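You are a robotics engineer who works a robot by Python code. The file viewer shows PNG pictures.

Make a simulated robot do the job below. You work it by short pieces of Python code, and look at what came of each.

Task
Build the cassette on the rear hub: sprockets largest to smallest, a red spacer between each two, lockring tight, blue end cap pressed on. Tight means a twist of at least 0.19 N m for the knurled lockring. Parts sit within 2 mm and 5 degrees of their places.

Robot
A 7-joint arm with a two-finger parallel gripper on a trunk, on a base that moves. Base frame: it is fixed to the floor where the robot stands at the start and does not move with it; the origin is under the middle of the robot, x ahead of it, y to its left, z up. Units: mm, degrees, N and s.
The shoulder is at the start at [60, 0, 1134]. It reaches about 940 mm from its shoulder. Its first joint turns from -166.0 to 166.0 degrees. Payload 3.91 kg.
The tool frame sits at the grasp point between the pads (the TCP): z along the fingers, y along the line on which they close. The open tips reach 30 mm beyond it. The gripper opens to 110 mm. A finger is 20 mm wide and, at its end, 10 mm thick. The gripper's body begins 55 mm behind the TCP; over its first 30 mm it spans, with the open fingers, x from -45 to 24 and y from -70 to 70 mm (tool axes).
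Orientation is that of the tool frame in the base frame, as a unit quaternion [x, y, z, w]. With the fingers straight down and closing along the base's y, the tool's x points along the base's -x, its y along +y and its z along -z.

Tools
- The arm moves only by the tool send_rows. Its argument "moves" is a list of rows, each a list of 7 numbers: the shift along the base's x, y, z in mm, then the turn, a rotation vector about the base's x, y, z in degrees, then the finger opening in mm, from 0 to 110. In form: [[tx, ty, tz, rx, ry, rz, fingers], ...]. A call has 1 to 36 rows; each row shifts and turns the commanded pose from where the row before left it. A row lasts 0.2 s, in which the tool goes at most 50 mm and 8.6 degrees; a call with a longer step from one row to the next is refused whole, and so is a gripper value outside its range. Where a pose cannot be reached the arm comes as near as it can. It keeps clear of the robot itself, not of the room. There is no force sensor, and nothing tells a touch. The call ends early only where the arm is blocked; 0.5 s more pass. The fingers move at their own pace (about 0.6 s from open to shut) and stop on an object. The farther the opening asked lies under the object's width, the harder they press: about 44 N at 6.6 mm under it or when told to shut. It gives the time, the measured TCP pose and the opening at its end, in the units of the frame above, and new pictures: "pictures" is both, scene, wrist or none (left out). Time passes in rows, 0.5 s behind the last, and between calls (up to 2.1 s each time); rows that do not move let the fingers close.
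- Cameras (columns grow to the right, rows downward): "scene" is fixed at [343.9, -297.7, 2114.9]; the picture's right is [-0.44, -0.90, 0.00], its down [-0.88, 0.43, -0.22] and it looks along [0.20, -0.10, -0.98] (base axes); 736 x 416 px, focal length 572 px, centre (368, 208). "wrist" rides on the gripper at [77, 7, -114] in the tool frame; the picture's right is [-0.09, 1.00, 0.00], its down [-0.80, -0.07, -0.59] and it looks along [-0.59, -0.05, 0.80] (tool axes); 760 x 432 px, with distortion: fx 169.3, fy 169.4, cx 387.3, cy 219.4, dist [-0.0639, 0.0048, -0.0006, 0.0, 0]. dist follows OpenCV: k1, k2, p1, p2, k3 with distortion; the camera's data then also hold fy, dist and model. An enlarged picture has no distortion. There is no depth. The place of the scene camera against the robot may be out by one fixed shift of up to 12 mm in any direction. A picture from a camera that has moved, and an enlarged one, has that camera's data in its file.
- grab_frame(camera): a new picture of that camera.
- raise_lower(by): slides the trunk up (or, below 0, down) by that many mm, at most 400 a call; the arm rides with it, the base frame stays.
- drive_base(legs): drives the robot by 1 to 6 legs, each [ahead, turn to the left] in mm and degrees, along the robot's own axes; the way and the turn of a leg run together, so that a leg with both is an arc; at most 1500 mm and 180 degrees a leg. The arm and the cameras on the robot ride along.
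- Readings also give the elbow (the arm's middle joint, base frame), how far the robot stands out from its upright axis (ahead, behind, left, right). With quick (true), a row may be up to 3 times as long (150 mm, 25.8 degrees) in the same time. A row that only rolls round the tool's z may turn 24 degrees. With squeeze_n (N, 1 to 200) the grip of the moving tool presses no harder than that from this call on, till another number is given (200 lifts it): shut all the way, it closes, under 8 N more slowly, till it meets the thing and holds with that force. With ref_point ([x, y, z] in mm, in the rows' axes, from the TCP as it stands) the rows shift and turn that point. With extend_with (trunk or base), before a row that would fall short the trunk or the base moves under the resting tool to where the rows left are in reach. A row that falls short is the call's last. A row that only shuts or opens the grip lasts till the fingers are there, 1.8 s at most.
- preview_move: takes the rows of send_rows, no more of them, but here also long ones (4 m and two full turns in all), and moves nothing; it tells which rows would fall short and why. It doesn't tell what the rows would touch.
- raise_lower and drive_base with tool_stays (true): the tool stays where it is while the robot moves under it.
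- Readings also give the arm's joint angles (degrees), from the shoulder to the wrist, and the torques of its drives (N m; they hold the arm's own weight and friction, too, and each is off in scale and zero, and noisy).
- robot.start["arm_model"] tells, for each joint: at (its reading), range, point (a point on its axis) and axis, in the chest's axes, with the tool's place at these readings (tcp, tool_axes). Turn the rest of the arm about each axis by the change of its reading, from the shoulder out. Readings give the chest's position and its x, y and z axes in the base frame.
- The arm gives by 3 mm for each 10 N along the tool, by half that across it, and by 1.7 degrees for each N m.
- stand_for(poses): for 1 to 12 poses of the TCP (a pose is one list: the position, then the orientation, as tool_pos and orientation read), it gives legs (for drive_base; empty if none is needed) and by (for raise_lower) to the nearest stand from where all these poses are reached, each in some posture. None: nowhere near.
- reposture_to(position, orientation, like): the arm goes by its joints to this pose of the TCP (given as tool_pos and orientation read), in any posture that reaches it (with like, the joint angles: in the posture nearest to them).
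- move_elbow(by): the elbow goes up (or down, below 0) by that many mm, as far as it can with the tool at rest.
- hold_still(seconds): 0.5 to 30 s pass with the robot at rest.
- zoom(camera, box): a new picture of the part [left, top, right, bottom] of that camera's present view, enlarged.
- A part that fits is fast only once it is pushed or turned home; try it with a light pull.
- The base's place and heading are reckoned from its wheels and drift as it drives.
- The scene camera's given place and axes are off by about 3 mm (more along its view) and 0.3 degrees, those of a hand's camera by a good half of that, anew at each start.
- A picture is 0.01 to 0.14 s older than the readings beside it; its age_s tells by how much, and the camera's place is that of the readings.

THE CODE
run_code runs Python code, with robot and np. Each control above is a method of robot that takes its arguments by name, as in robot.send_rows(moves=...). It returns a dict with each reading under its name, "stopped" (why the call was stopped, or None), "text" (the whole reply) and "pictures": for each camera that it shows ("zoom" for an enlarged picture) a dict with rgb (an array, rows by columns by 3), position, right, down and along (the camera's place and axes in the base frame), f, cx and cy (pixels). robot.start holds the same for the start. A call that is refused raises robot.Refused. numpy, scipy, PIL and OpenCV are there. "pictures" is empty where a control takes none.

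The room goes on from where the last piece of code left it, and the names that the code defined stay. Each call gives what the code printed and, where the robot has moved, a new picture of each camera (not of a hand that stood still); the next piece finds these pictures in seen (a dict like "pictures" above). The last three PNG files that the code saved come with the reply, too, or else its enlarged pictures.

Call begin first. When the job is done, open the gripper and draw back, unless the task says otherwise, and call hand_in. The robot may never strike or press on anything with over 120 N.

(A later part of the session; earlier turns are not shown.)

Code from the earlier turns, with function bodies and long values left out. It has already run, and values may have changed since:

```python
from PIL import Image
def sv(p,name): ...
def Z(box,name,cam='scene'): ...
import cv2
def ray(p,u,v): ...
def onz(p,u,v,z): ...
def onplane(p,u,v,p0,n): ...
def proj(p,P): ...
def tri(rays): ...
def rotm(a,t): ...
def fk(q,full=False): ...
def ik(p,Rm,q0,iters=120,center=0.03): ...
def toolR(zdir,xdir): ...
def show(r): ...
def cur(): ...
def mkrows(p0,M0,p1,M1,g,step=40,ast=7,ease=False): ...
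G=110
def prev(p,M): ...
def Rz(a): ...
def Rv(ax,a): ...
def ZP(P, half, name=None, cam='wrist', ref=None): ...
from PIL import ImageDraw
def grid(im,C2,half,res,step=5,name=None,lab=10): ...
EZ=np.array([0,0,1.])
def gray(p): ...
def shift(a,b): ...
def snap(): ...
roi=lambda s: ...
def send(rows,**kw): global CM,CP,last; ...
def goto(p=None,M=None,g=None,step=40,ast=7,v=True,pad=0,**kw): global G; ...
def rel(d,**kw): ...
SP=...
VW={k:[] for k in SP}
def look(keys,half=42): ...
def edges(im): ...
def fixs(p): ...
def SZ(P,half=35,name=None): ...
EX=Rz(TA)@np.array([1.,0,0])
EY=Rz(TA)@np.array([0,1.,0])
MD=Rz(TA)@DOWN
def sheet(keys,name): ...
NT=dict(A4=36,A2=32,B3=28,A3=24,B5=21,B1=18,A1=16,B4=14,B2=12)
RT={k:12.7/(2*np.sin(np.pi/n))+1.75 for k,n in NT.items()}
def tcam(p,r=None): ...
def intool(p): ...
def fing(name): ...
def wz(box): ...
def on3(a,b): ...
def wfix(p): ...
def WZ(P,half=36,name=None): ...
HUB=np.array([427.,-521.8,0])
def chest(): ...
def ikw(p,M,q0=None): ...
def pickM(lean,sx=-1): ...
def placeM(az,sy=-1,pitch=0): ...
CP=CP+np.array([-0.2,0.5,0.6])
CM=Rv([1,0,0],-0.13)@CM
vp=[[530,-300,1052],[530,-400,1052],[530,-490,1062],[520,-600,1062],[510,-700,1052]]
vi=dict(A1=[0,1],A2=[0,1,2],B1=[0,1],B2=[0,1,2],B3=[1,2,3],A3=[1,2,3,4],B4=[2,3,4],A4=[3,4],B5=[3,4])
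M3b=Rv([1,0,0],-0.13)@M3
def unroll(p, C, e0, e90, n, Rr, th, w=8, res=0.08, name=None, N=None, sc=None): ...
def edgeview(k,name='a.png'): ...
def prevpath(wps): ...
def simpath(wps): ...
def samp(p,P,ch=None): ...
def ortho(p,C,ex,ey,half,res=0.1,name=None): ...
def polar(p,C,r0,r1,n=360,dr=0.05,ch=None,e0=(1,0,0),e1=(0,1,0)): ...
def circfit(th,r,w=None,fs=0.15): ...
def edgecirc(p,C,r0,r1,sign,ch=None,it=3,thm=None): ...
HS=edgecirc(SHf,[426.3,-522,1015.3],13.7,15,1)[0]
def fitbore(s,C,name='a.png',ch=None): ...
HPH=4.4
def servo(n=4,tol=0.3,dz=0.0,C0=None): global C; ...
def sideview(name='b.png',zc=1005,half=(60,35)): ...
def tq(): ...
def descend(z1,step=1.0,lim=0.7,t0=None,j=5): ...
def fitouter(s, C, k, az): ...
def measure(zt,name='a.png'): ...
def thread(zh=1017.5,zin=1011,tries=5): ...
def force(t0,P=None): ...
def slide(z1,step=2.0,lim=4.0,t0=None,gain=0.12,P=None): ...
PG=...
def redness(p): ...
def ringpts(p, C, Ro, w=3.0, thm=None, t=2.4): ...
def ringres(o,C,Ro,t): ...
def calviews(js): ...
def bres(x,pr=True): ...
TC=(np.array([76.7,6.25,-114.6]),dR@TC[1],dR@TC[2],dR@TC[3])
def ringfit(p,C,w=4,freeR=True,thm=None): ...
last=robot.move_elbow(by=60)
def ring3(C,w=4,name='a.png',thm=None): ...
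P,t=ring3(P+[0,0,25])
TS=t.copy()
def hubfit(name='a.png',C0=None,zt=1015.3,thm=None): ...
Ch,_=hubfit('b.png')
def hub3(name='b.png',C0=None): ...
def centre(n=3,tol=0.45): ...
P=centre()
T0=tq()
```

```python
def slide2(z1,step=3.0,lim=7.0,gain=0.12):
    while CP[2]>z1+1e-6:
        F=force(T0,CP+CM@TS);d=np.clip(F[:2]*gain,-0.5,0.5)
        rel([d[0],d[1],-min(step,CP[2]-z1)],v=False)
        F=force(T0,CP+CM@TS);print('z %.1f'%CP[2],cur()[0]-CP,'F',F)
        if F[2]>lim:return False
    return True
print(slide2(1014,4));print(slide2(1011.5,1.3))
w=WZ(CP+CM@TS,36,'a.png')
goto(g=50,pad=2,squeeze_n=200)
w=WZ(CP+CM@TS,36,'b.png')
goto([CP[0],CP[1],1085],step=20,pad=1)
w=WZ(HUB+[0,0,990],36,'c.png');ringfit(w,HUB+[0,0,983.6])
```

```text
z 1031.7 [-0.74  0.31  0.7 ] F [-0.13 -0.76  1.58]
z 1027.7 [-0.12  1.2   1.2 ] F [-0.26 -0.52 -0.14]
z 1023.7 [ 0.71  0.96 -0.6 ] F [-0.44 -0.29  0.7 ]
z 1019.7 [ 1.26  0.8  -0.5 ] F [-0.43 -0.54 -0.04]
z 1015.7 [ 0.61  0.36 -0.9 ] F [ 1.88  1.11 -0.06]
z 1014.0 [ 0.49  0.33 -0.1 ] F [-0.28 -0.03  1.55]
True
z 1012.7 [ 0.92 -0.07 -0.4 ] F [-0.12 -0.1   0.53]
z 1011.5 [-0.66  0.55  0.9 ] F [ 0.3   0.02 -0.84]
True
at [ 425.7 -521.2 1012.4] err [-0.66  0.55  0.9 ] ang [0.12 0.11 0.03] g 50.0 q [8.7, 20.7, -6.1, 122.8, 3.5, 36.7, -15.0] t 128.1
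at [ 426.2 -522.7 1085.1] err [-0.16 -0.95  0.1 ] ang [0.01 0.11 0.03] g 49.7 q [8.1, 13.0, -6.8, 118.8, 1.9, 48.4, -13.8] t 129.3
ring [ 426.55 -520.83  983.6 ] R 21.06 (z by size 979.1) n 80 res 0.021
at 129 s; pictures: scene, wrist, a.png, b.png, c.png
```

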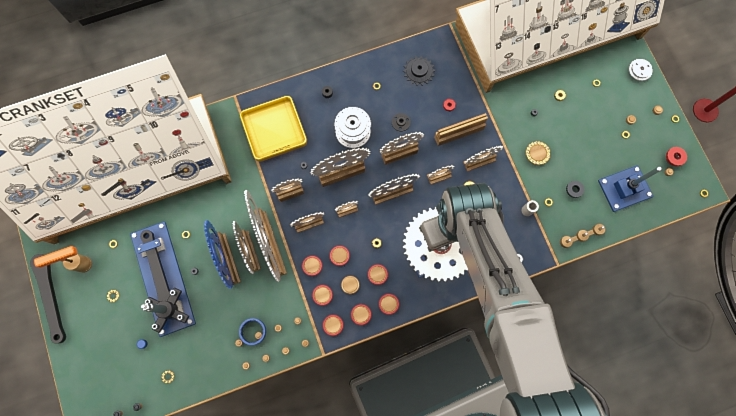

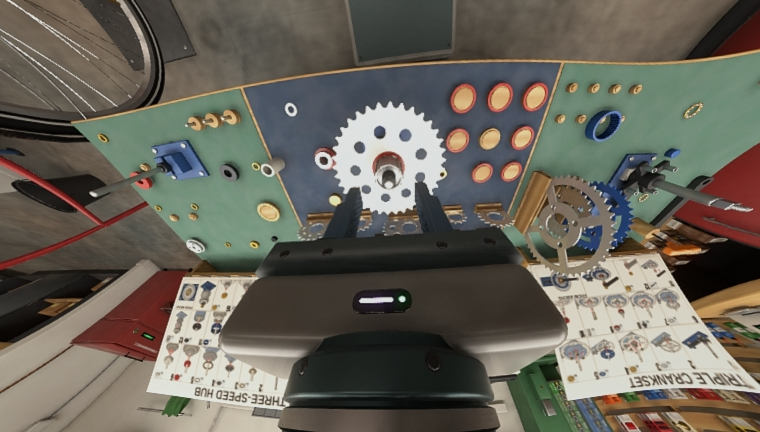

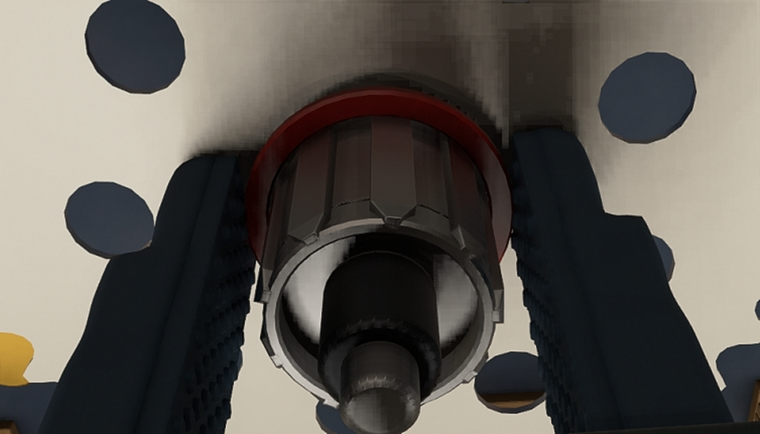

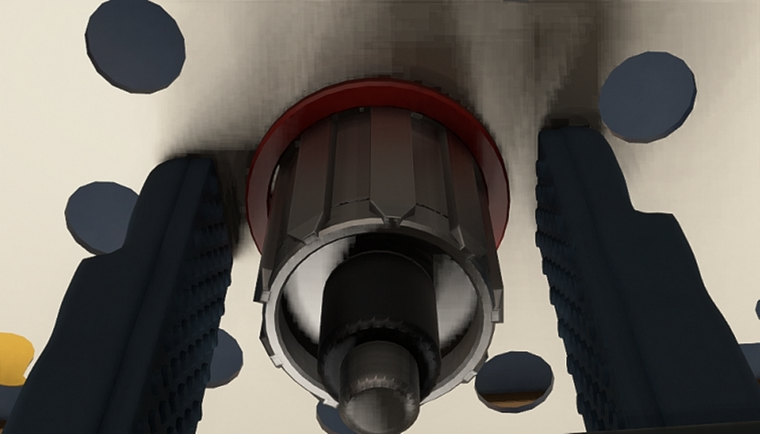

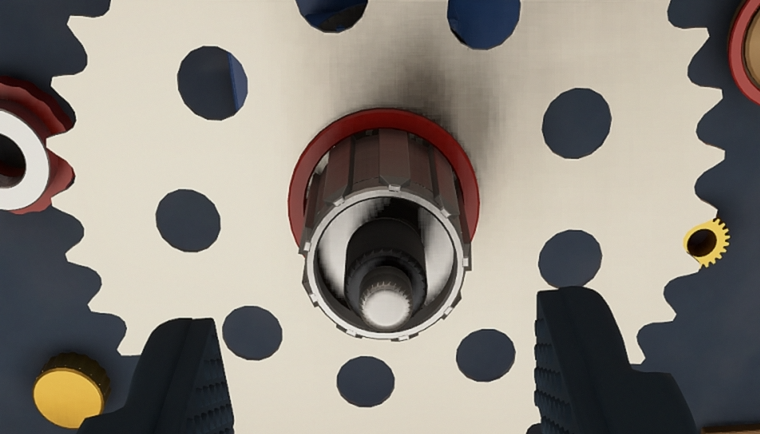

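```python
for k in VW:
    for p,i in zip(VW[k],vi[k]):
        c=np.array(vp[i])+[-0.2,0.5,0.6]
        p['position']=c+M3b@TC[0];p['right']=M3b@TC[1];p['down']=M3b@TC[2];p['along']=M3b@TC[3]
def outline(k,ph=0):
    N=NT[k];t=np.linspace(0,2*np.pi,N*24,endpoint=False)
    u=np.abs((t*N/(2*np.pi))%1-0.5)   # 0 at tooth centre
    r=RT[k]-np.interp(u,[0,0.08,0.22,0.3,0.38,0.45,0.5],[0,0,3.1,4.5,5.2,5.55,5.6])
    P=np.c_[r*np.cos(t+ph),r*np.sin(t+ph)];T=np.roll(P,-1,0)-np.roll(P,1,0);n=np.c_[T[:,1],-T[:,0]];n/=np.linalg.norm(n,axis=1)[:,None]
    tb=np.linspace(0,2*np.pi,180,endpoint=False)+np.radians(1);rb=np.where(np.cos(9*tb)>0.1,16.15,17.6)
    B=np.c_[rb*np.cos(tb+ph),rb*np.sin(tb+ph)]
    return np.r_[P,B],np.r_[n,-B/rb[:,None]]
def rackscore(p,k,C,g):
    P,n=outline(k);m=P[:,1]>-0.25*RT[k];P=P[m];n=n[m]
    P3=C-P[:,:1]*EY+P[:,1:]*EZ;n3=-n[:,:1]*EY+n[:,1:]*EZ
    vis=((p['position']-P3)*n3).sum(1)>0
    Q=np.r_[P3-EX,(P3+EX)[vis]];nn=np.r_[n3,n3[vis]]
    a=samp(p,(Q+0.35*nn)[None],g)[0];b=samp(p,(Q-0.35*nn)[None],g)[0]
    return np.minimum(np.linalg.norm(a-b,axis=1),40).mean()
def rackfit(p,k,C,w=7):
    g=cv2.GaussianBlur(p['rgb'].astype(np.float32),(0,0),0.8);C=np.array(C,float)
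    for ww,st in ((w,0.5),(0.6,0.15)):
        D=[a*EY+b*EZ for a in np.arange(-ww,ww+.01,st) for b in np.arange(-ww,ww+.01,st)]
        sc=[rackscore(p,k,C+d,g) for d in D];C=C+D[int(np.argmax(sc))]
    return C,max(sc)
for k in ['A4','A2','B3','A3','B5','B1','A1','B4','B2']:
    C0=SP[k]+EX*((711.5 if k[0]=='A' else 631.5)-SP[k]@EX)
    out=[rackfit(p,k,C0) for p in VW[k]]
    print(k,' | '.join('%.1f %.1f (z-R %.1f) s%.0f'%(c@EY,c[2],c[2]-RT[k],s) for c,s in out))
```

```text
A4 -645.7 953.3 (z-R 878.7) s25 | -645.4 950.4 (z-R 875.7) s32
A2 -354.1 946.6 (z-R 880.1) s24 | -357.2 947.5 (z-R 881.0) s30 | -358.4 948.3 (z-R 881.8) s23
B3 -447.4 915.6 (z-R 857.2) s27 | -448.1 916.9 (z-R 858.5) s26 | -448.1 914.6 (z-R 856.1) s28
A3 -496.6 931.2 (z-R 880.8) s15 | -497.0 931.9 (z-R 881.5) s29 | -497.0 929.9 (z-R 879.5) s29 | -497.6 927.1 (z-R 876.8) s18
B5 -662.9 897.6 (z-R 853.3) s24 | -662.3 895.4 (z-R 851.1) s30
B1 -246.6 897.0 (z-R 858.7) s28 | -251.0 899.0 (z-R 860.7) s28
A1 -231.4 916.6 (z-R 882.4) s33 | -235.9 918.0 (z-R 883.7) s20
B4 -559.9 890.6 (z-R 860.3) s29 | -561.7 887.1 (z-R 856.9) s30 | -562.6 884.4 (z-R 854.1) s29
B2 -334.4 885.9 (z-R 859.6) s28 | -338.7 887.9 (z-R 861.6) s28 | -341.6 890.0 (z-R 863.7) s27
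at 129 s; pictures: none, as the robot has not moved
```

```python
for k,y in dict(A2=-356.5,B3=-448,A3=-497,B5=-662.5,B1=-248.5,A1=-233.5,B4=-561.5,B2=-338.5).items():
    SP[k]=EX*(711.5 if k[0]=='A' else 631.5)+EY*y+EZ*((880.5 if k[0]=='A' else 858.3)+RT[k]*(np.cos(np.pi/NT[k]) if NT[k]%4==0 else 1))
def edgeview(k,name='a.png',C=None):
    C=SP[k] if C is None else C
    E=WZ(C,max(36,RT[k]*1.1));cam=E['position']
    d=C-cam;d-=EX*(d@EX);D=np.linalg.norm(d);d/=D;e=np.cross(EX,d);e*=np.sign(e@EY)
    h=RT[k]*1.25+4;res=2*h/1500;o=cam+EX*((C-cam)@EX)+d*(D-RT[k]*0.6);sc=(D-RT[k]*0.6)/D
    im=ortho(E,o,e,EX,(h*sc,10),res*sc);I=Image.fromarray(im);dr=ImageDraw.Draw(I,'RGBA');H=im.shape[0]
    P,n=outline(k);P=P[:NT[k]*24];P3=C-P[:,:1]*EY+P[:,1:]*EZ;U=((P3-cam)@e)/((P3-cam)@d)*D;px=(U+h)/res
    for v in range(-8,9,2):
        y=(10-v)/(res*sc);dr.line([(0,y),(1500,y)],fill=(0,255,0,120 if v==0 else 35));dr.text((2,y),str(v),fill=(255,255,0))
    for u in (px.min(),px.max()):dr.line([(u,0),(u,H)],fill=(255,0,255,160))
    for j in range(NT[k]):
        i=j*24+12
        if (cam-P3[i])@(P3[i]-C)>0:
            for ii in (i-2,i+2):dr.line([(px[ii],0),(px[ii],(10-2)/(res*sc))],fill=(255,0,0,220))
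    for u in range(-int(h//5)*5,int(h),5):dr.line([((u+h)/res,H-12),((u+h)/res,H)],fill=(255,255,0));dr.text(((u+h)/res+2,H-14),str(u),fill=(255,255,0))
    I.save(name);print('view dir',d,'right',e,'D',round(D,1));return d,e,D
def hover(k,lean,gap=10):
    M=pickM(lean);p=SP[k]-M[:,2]*(RT[k]+30+gap)
    goto([p[0],p[1],max(p[2]+30,1085)],M,g=30,v=False);goto(p,M,step=20,pad=2)
    return edgeview(k)
k='A2';hover(k,20)
```

```text
at [ 680.3 -383.8 1046.9] err [1.41 0.62 0.08] ang [-0.22 -0.13 -0.19] g 30.2 q [-6.9, 51.1, 7.8, 62.6, -26.8, 73.7, -66.3] t 133.5
view dir [-0.   -0.02 -1.  ] right [ 0.09  1.   -0.02] D 234.1
at 134 s; pictures: scene, wrist, a.png
```

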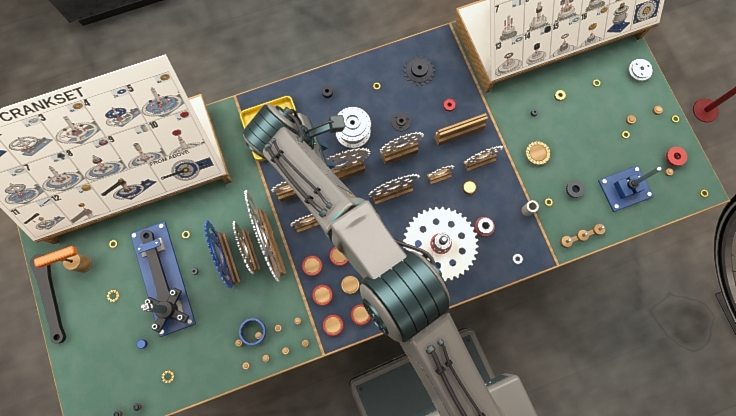

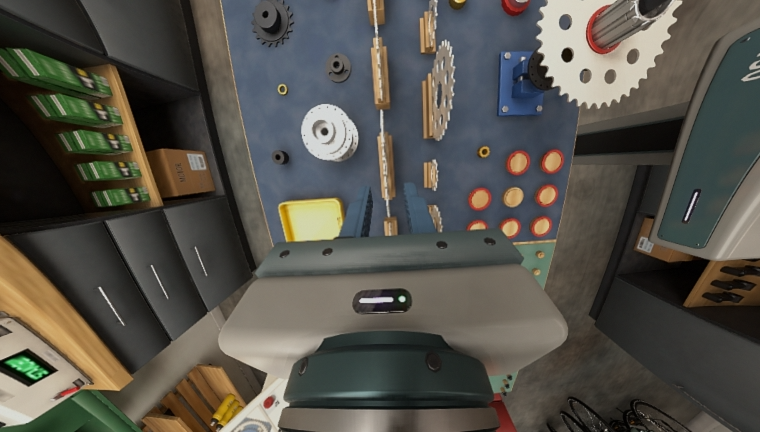

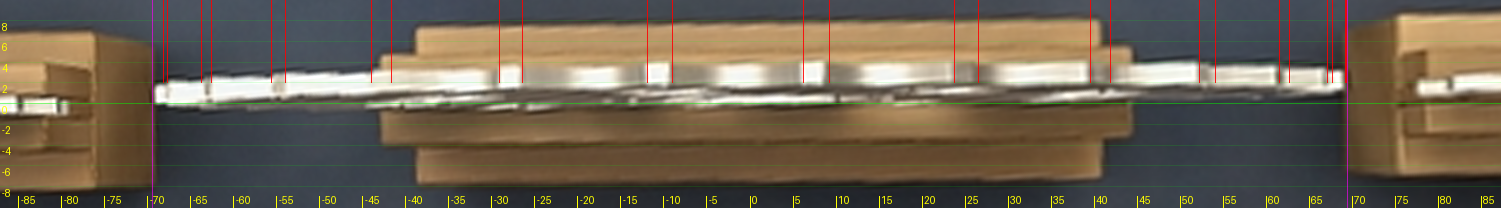

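```python
def pick(k,rt):
    global RTIP
    RTIP=rt;M=CM.copy()
    goto(SP[k]-M[:,2]*(rt+30),M,step=10,pad=1)
    goto(g=8,v=False);goto(g=0,pad=2,squeeze_n=200)
    rel([0,0,36],step=8,v=False)
    goto([CP[0],CP[1],max(CP[2]+20,1000+RT[k]+rt+30)],step=20)
    assert 0.8<last['grip_width']<3,last['grip_width']
def carry(k,az=-66.1):
    MP=placeM(az,-1)
    goto([560,np.clip(CP[1],-560,-400),1160],step=25,v=False)
    goto(HUB+[0,0,1130]-MP[:,2]*(RTIP+30),MP,step=25,ast=5,v=False)
    goto(HUB+[0,0,1050]-MP[:,2]*(RTIP+30),MP,step=20,pad=1)
    s=SZ(HUB+[0,0,1050],35,'c.png');C,ph=fitbore(s,[HS[0],HS[1],1050.5])
    return C,ph
def approach(C,ph,z=1021):
    global T0
    d=HS[:2]-C[:2];da=HPH-ph;Rr=Rz(da if abs(da)>0.4 else 0);p=C+Rr@(CP-C)+np.r_[d,0];p[2]=z
    goto(p,Rr@CM,step=10,pad=2);T0=tq()
    return measure(z+0.5)
SP[k]=SP[k]+2.3*EX-1.5*EZ
pick(k,41.5);C,ph=carry(k)
```

```text
at [ 679.7 -396.7 1010.8] err [-0.38 -0.14 -1.6 ] ang [-0.22 -0.13 -0.19] g 30.2 q [-6.0, 53.1, 7.3, 64.7, -27.4, 69.5, -65.7] t 134.9
at [ 680.7 -396.5 1011. ] err [ 0.62  0.06 -1.4 ] ang [-0.33 -0.38 -0.23] g 1.7 q [-6.0, 53.0, 7.3, 64.8, -27.5, 69.2, -65.5] t 136.5
at [ 679.8 -396.5 1137.3] err [-0.28  0.06 -0.73] ang [-0.14 -0.    0.12] g 1.7 q [-5.9, 46.8, 8.3, 55.5, -25.7, 83.8, -71.9] t 139.4
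at [ 397.1 -455.1 1050.5] err [-0.93  1.33  0.5 ] ang [-0.18  0.05 -0.31] g 1.7 q [-31.5, 40.0, -2.9, 140.2, -87.3, 88.3, 90.0] t 146.4
bore [ 424.67 -520.82 1050.5 ] d [-1.46  1.2 ] groove phase 4.42 r 16.05 17.45 duty 0.17 res 0.052 n 344
at 146 s; pictures: scene, wrist, c.png, a.png
```

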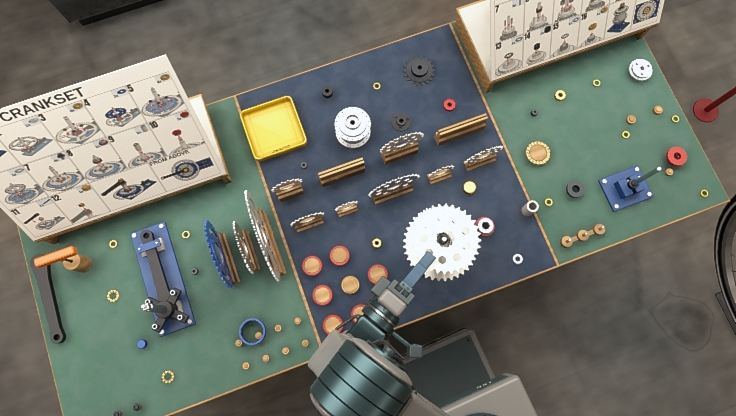

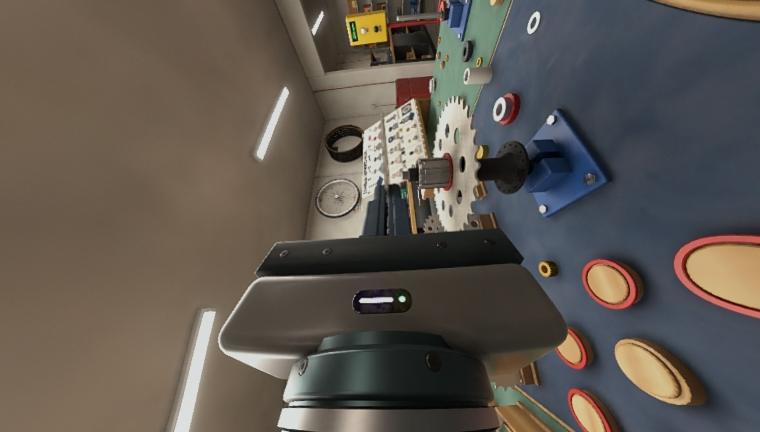

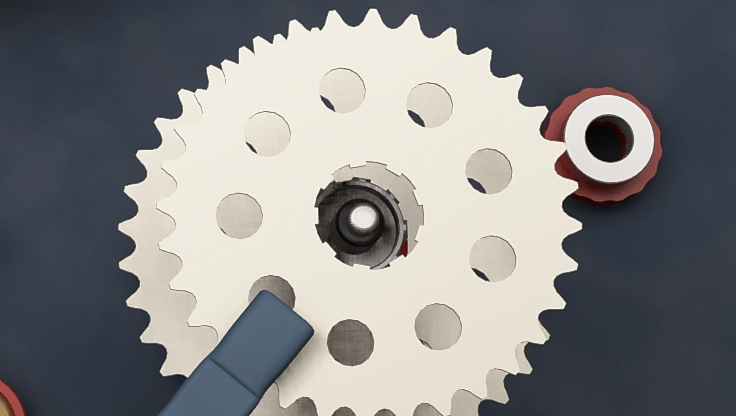

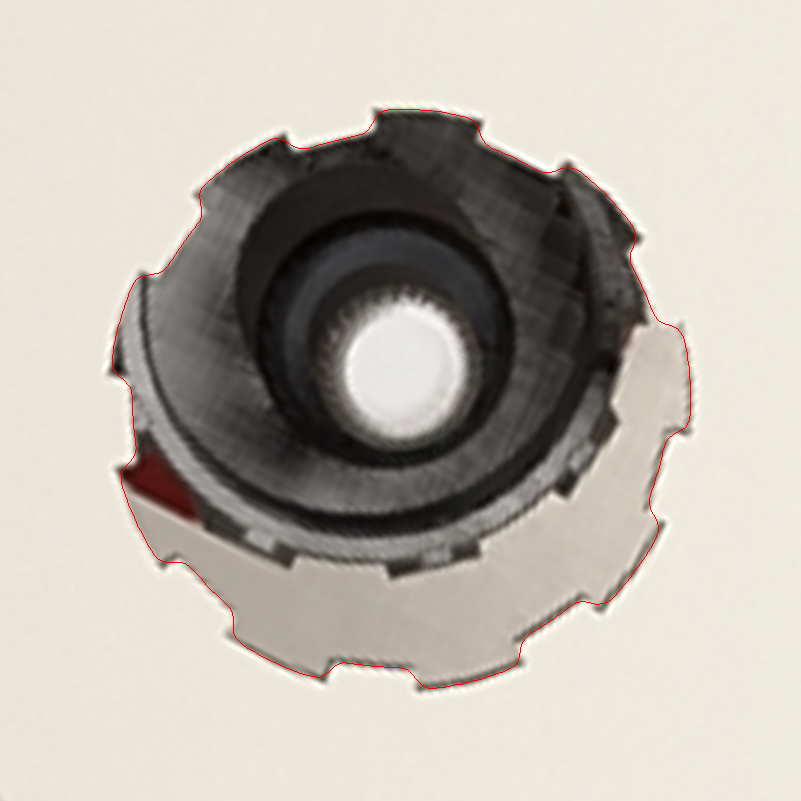

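```python
def descend(z1,step=1.0,lim=2.6,t0=None):
    while CP[2]>z1+1e-6:
        rel([0,0,-min(step,CP[2]-z1)],v=False)
        F=force(t0);print('z %.1f'%CP[2],cur()[0]-CP,'F',F)
        if F[2]>lim:return False
    return True
def thread(zh=1018,zin=1011,tries=4):
    for t in range(tries):
        goto([CP[0],CP[1],zh],v=False,pad=1)
        for i in range(5):
            C,ph=measure(zh+0.3);d=HS[:2]-C[:2]
            if np.linalg.norm(d)<0.35:break
            rel(np.r_[d*0.6,0],v=False,pad=1)
        if descend(zin,step=1.5,t0=T0):return True
        measure(1017.2)
    return False
approach(C,ph)
ok=thread();print(ok)
if ok:print(slide(1000.5,1.75))
sideview(zc=1000);
```

```text
at [ 399.  -458.6 1021.4] err [-0.49 -0.97  0.4 ] ang [-0.18  0.05 -0.31] g 1.7 q [-31.2, 45.5, -3.0, 138.6, -87.7, 87.8, 93.9] t 147.5
bore [ 426.21 -522.95 1021.5 ] d [ 0.08 -0.94] groove phase 4.47 r 16.02 17.42 duty 0.16 res 0.073 n 358
bore [ 426.06 -522.66 1018.3 ] d [-0.06 -0.64] groove phase 4.57 r 16.03 17.45 duty 0.20 res 0.049 n 341
bore [ 426.48 -521.55 1018.3 ] d [0.35 0.47] groove phase 4.54 r 16.05 17.44 duty 0.17 res 0.039 n 328
bore [ 425.32 -521.53 1018.3 ] d [-0.8   0.48] groove phase 4.61 r 16.05 17.43 duty 0.18 res 0.027 n 343
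bore [ 426.43 -521.92 1018.3 ] d [0.3  0.09] groove phase 4.60 r 16.05 17.44 duty 0.20 res 0.041 n 309
z 1016.5 [1.1  0.61 0.4 ] F [ 0.63 -0.24  0.12]
z 1015.0 [-0.3   0.81 -1.  ] F [ 0.02 -0.48 -0.2 ]
z 1013.5 [1.1  0.81 0.  ] F [-0.2   0.1  -0.17]
z 1012.0 [0.5  1.51 0.6 ] F [-0.16 -0.35 -0.24]
z 1011.0 [-0.2   0.71 -0.4 ] F [-0.54 -0.35 -0.04]
True
z 1009.2 [-0.13  0.96  0.05] F [-0.78 -0.34 -0.09]
z 1007.5 [ 0.46  1.5  -0.9 ] F [-0.84 -0.19 -0.16]
z 1005.8 [ 0.86  1.32 -0.05] F [ 0.03 -0.74 -0.21]
z 1004.0 [ 1.16  0.21 -1.4 ] F [-0.29 -0.22 -0.1 ]
z 1002.2 [-0.01  2.03  0.15] F [-0.59 -0.41 -0.11]
z 1000.5 [0.46 1.68 0.2 ] F [ 1.54 -1.72  0.11]
True
at 156 s; pictures: scene, wrist, a.png, b.png
```

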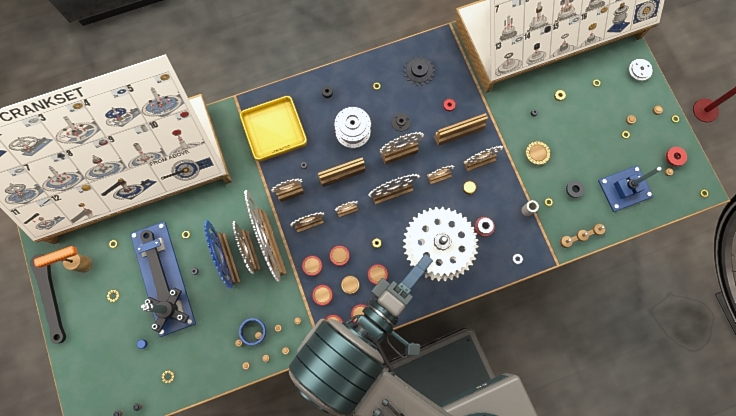

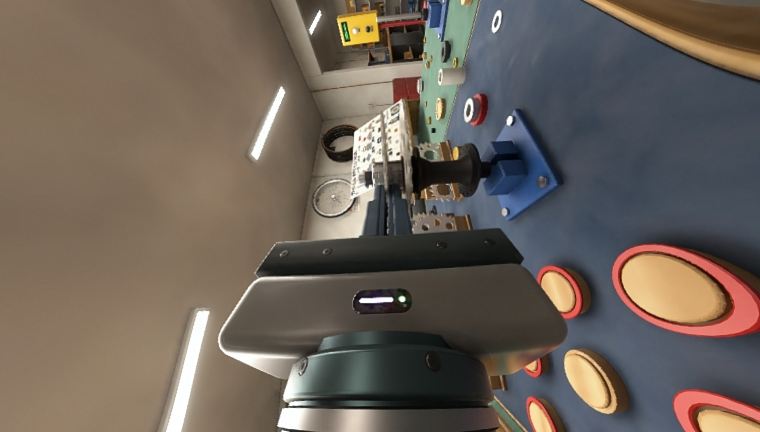

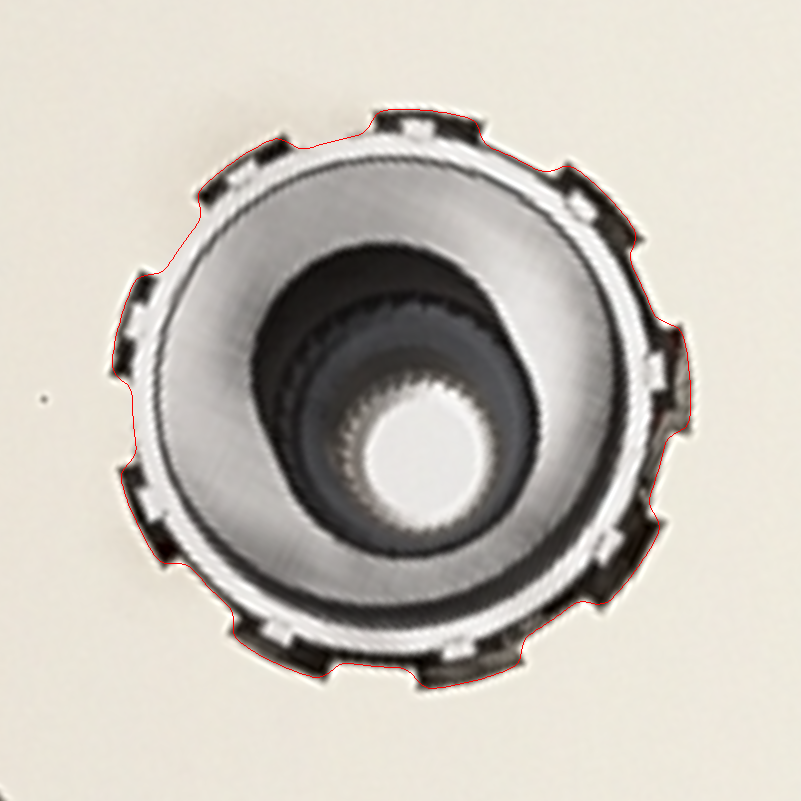

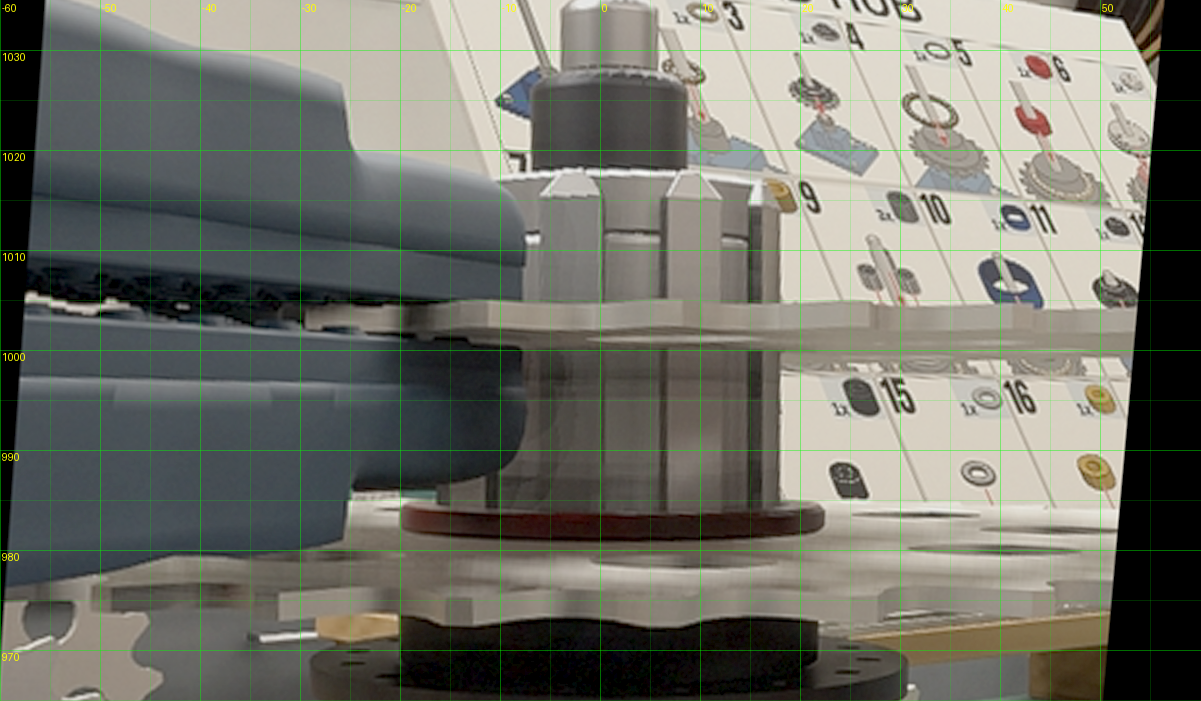

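```python
def release(k,g=7,back=None):
    goto(g=g,pad=2);sideview('a.png',zc=1000)
    back=(RT[k]-RTIP+6) if back is None else back
    goto(CP-CM[:,2]*back,step=4,pad=2);print(force(T0));sideview('b.png',zc=1000)
release(k)
s=SZ(HUB+[0,0,1000],35,'c.png')
```

```text
at [ 399.9 -456.3 1000.7] err [0.46 1.78 0.2 ] ang [-0.16 -0.03 -0.23] g 7.1 q [-31.3, 49.5, -2.9, 137.2, -87.6, 87.6, 96.5] t 157.5
at [ 386.7 -428.3  999. ] err [-0.16  1.41 -1.5 ] ang [-0.16 -0.03 -0.23] g 6.9 q [-34.3, 49.5, -0.2, 136.9, -82.6, 89.2, 96.2] t 159.6
[0.22 0.03 0.99]
at 160 s; pictures: scene, wrist, a.png, b.png, c.png
```

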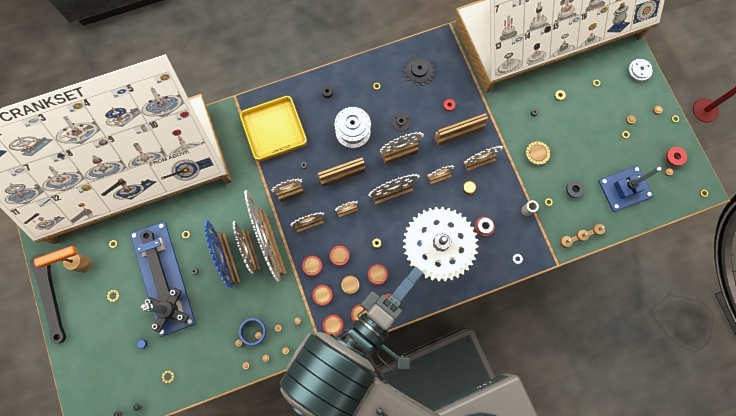

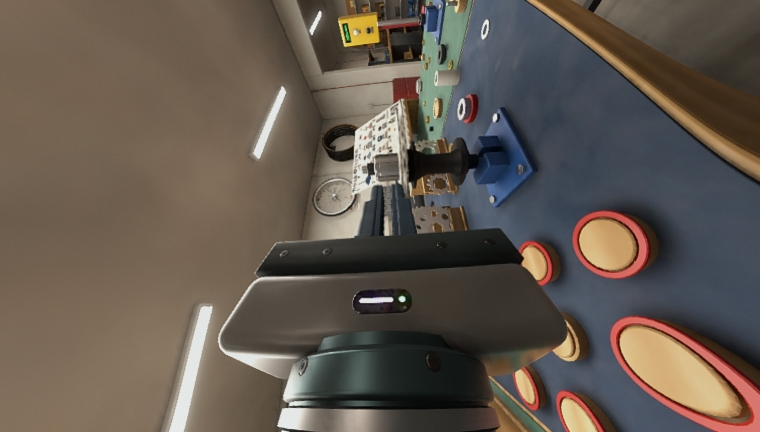

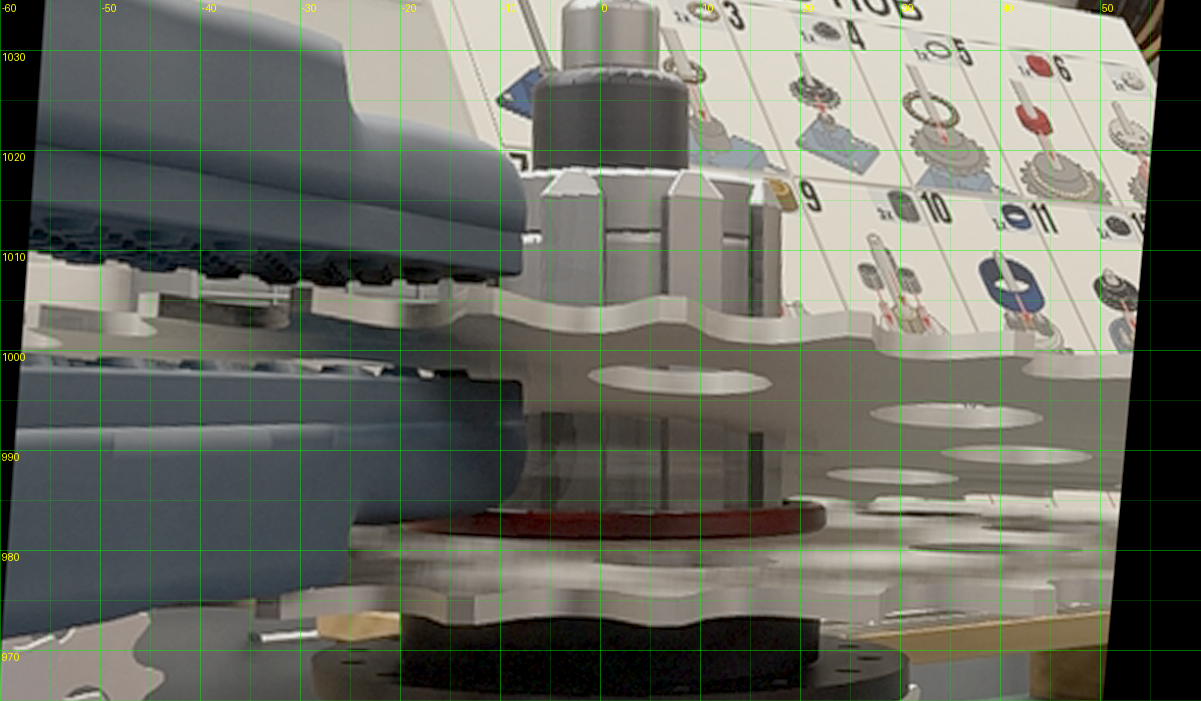

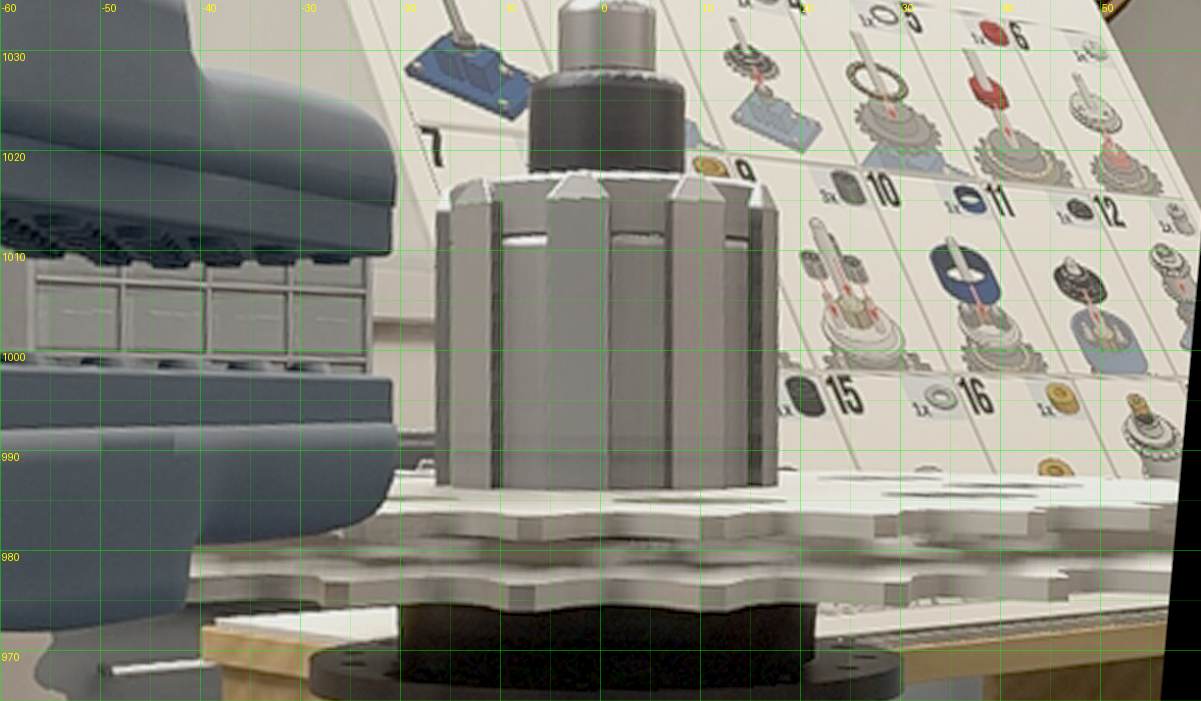

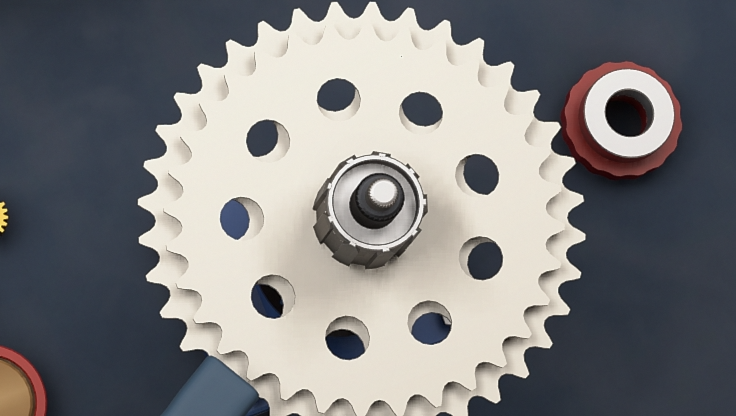

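```python
def topz(n):return 981.2+4.4*(n-1)
def getspacer(j,yaw=0,fromside=True):
    global TS
    M=Rz(yaw)@MD
    if fromside:goto(CP-CM[:,2]*12+[0,0,65],g=53,v=False)
    goto([*(PG[j][:2]*0.7+0.3*np.array([450,-330])),1050],M,g=53,v=False)
    goto([*PG[j][:2],960],M,v=False)
    goto([*PG[j][:2],905],M,pad=2,step=20)
    P,t=ring3(PG[j])
    goto([P[0],P[1],P[2]+27],step=8,pad=2,v=False);P,t=ring3(P)
    for i in range(3):
        if abs(t[0])<1.2 and abs(t[1])<0.8 and abs(t[2]-25.8)<0.6:break
        rel(CM@(t-[0,0,25.8])*0.8,v=False,pad=1);P,t=ring3(P)
    goto(g=46,v=False);goto(g=0,pad=2,squeeze_n=20)
    assert 40.5<last['grip_width']<43.5
    rel([0,0,25],step=8,pad=1,v=False);P,TS=ring3(CP+CM@t)
def tohub(M=None):
    M=MD if M is None else M
    goto([CP[0],CP[1],1000],v=False);goto([CP[0]*0.7+0.3*450,CP[1]*0.7-0.3*330,1080],v=False)
    goto([427,-521.5,1080],M,pad=1,v=False)
    Ch=hub3('b.png')
    goto([Ch[0]-(CM@TS)[0],Ch[1]-(CM@TS)[1],1015.3+3+2.4+TS[2]],step=10,pad=2)
    return centre()
def putspacer(n):
    global T0
    T0=tq();z1=topz(n)+30.3
    ok=slide2(max(z1,1015.3-6+TS[2]),2) and slide2(z1+2.5,4) and slide2(z1,1.3);print(ok)
    w=WZ(CP+CM@TS,36,'a.png')
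    if not ok:return
    goto(g=50,pad=2,squeeze_n=200);w=WZ(CP+CM@TS,36,'b.png')
    goto([CP[0],CP[1],1085],step=20,pad=1);w=WZ(HUB+[0,0,995],36,'c.png')
getspacer(7);tohub()
```

```text
at [ 382.2 -316.9  904.8] err [ 2.31  2.15 -0.2 ] ang [-0.33  0.36  0.03] g 53.0 q [-10.3, 31.5, 7.6, 133.8, -15.3, 15.8, 33.6] t 166.1
ring [ 376.88 -321.41  860.3 ] R 21.37 (z by size 859.4) n 169 res 0.030
 in tool [ 2.34 -2.67 45.64] world [ 377.31 -321.5   859.36]
ring [ 379.16 -321.59  859.36] R 21.58 (z by size 859.9) n 144 res 0.032
 in tool [-1.58  0.1  26.5 ] world [ 378.89 -321.55  859.86]
ring [ 377.85 -321.86  859.86] R 21.44 (z by size 859.4) n 139 res 0.034
 in tool [ 0.47 -0.41 26.36] world [ 378.07 -321.9   859.44]
at [ 378.5 -319.4  886. ] err [-0.07  2.14  0.2 ] ang [-0.33  0.36  0.03] g 41.8 q [-11.7, 34.5, 5.7, 134.0, -16.0, 12.5, 34.1] t 169.5
ring [ 378.47 -321.77  884.44] R 21.43 (z by size 884.0) n 121 res 0.049
 in tool [-0.16 -0.26 26.81] world [ 378.71 -321.81  883.99]
hub coarse [ 426.2 -522. ] in [ 426.48 -521.91] 14.17 0.02 out [ 426.46 -521.88] 15.38 0.033
 hub rel. held part [ -0.05  -0.25 -39.34]
at [ 426.9 -519.7 1047.6] err [-0.05  2.05  0.09] ang [-0.33  0.36  0.03] g 41.8 q [20.1, 16.8, 7.3, 121.1, -3.6, 42.5, -8.4] t 175.5
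hub coarse [ 426.6 -522.4] in [ 426.65 -522.47] 14.14 0.014 out [ 426.63 -522.31] 15.19 0.204
 hub rel. held part [ 0.3  -0.59 -6.84]
hub coarse [ 425.4 -522.4] in [ 425.82 -522.42] 14.14 0.01 out [ 425.78 -522.4 ] 15.33 0.091
 hub rel. held part [-0.77 -0.09 -6.83]
hub coarse [ 426.4 -522. ] in [ 426.67 -522.03] 14.15 0.004 out [ 426.6  -522.01] 15.32 0.12
 hub rel. held part [ 0.64  0.38 -6.77]
at 177 s; pictures: scene, wrist, a.png, b.png
```

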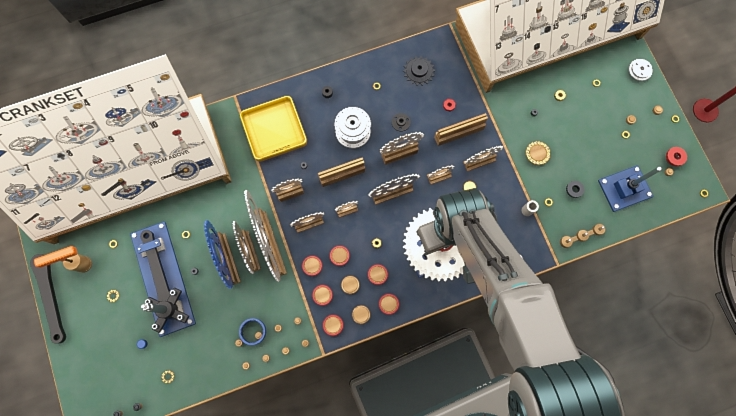

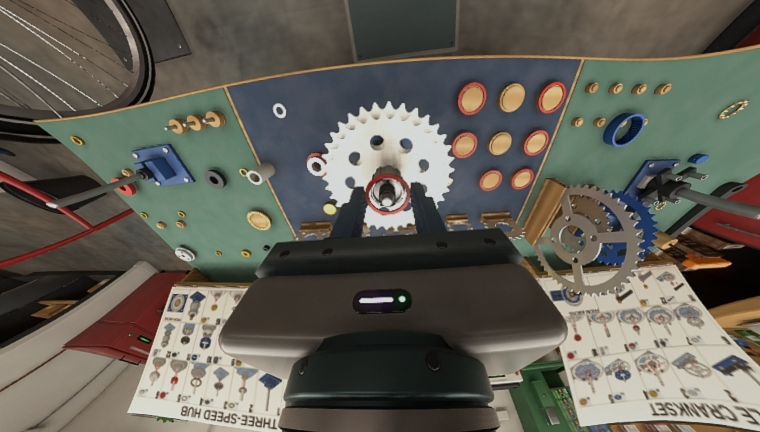

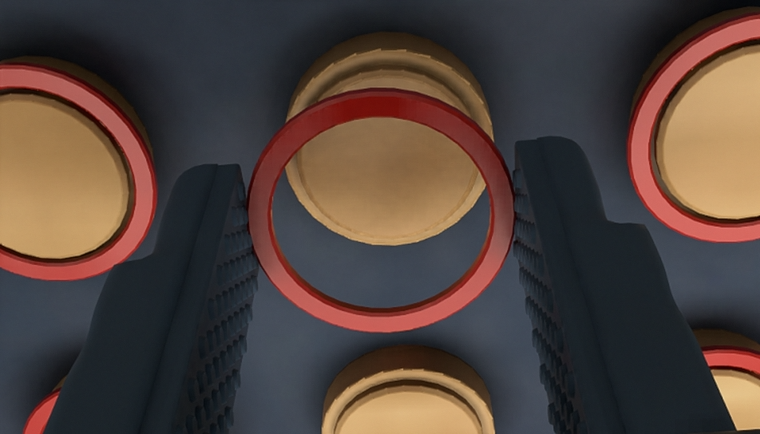

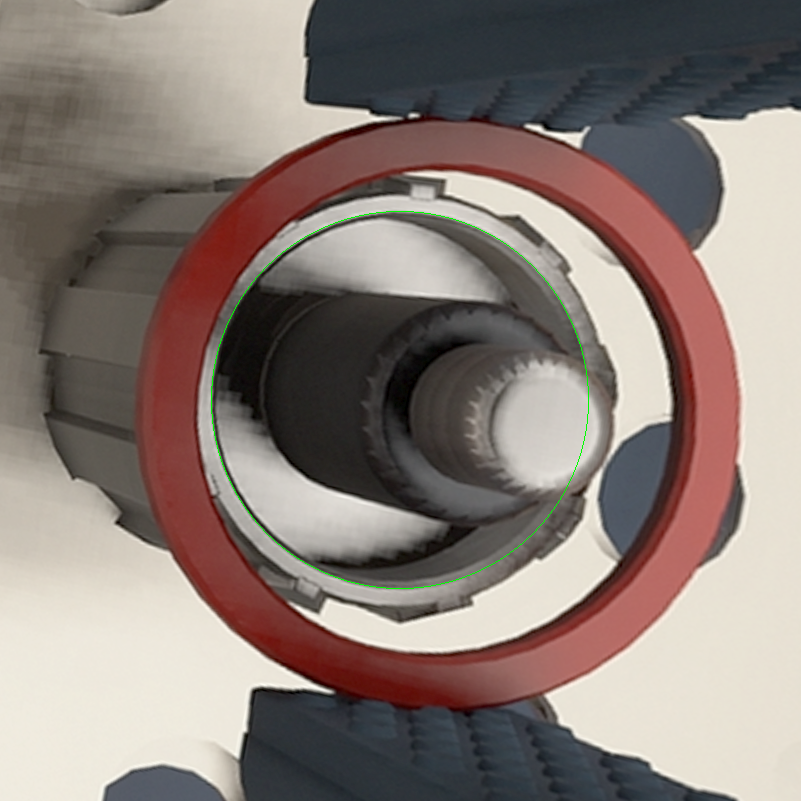

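```python
putspacer(2)
if G==50:
    k='B3';d,e,D=hover(k,20)
```

```text
z 1045.5 [ 0.32  0.77 -0.01] F [-0.23  0.    1.36]
z 1043.5 [ 0.75  0.97 -0.31] F [-0.17 -0.15  1.12]
z 1041.5 [ 0.77  0.49 -1.31] F [-0.16 -0.22  0.88]
z 1039.5 [ 0.19  0.91 -0.21] F [ 0.27 -1.68 -0.13]
z 1037.5 [ 0.85  1.82 -0.61] F [-0.23 -0.54  0.69]
z 1036.1 [ 1.38  1.78 -0.11] F [-0.29 -0.37  1.51]
z 1032.1 [1.02 2.62 0.09] F [-0.21 -0.27  1.67]
z 1028.1 [ 0.74 -0.04  0.69] F [0.56 0.8  1.38]
z 1024.1 [ 0.28  1.46 -0.01] F [-0.32 -1.36  1.26]
z 1020.1 [-0.09  2.12 -0.11] F [ 1.63 -0.26  0.57]
z 1018.4 [0.32 1.95 0.1 ] F [-0.07 -0.16  1.34]
z 1017.1 [-0.77  2.17  0.1 ] F [-0.19 -0.01  2.04]
z 1015.9 [0.45 0.57 0.4 ] F [-0.28 -0.33  0.48]
True
at [ 427.7 -521.8 1016.3] err [0.55 0.67 0.4 ] ang [-0.33  0.36  0.03] g 50.0 q [19.6, 20.4, 6.8, 122.5, -4.4, 37.5, -7.7] t 185.1
at [ 427.  -521.2 1082.9] err [-0.15  1.27 -2.1 ] ang [-0.33  0.24  0.03] g 50.0 q [20.2, 13.2, 7.3, 118.9, -2.7, 48.2, -9.3] t 186.5
at [ 590.2 -468.  1008.7] err [-0.33  2.88 -0.22] ang [0.04 0.03 0.36] g 29.8 q [9.0, 40.8, 18.0, 91.4, -37.9, 58.1, -60.0] t 190.9
view dir [-0. -0. -1.] right [ 0.09  1.   -0.  ] D 226.4
at 191 s; pictures: scene, wrist, b.png, c.png, a.png
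```

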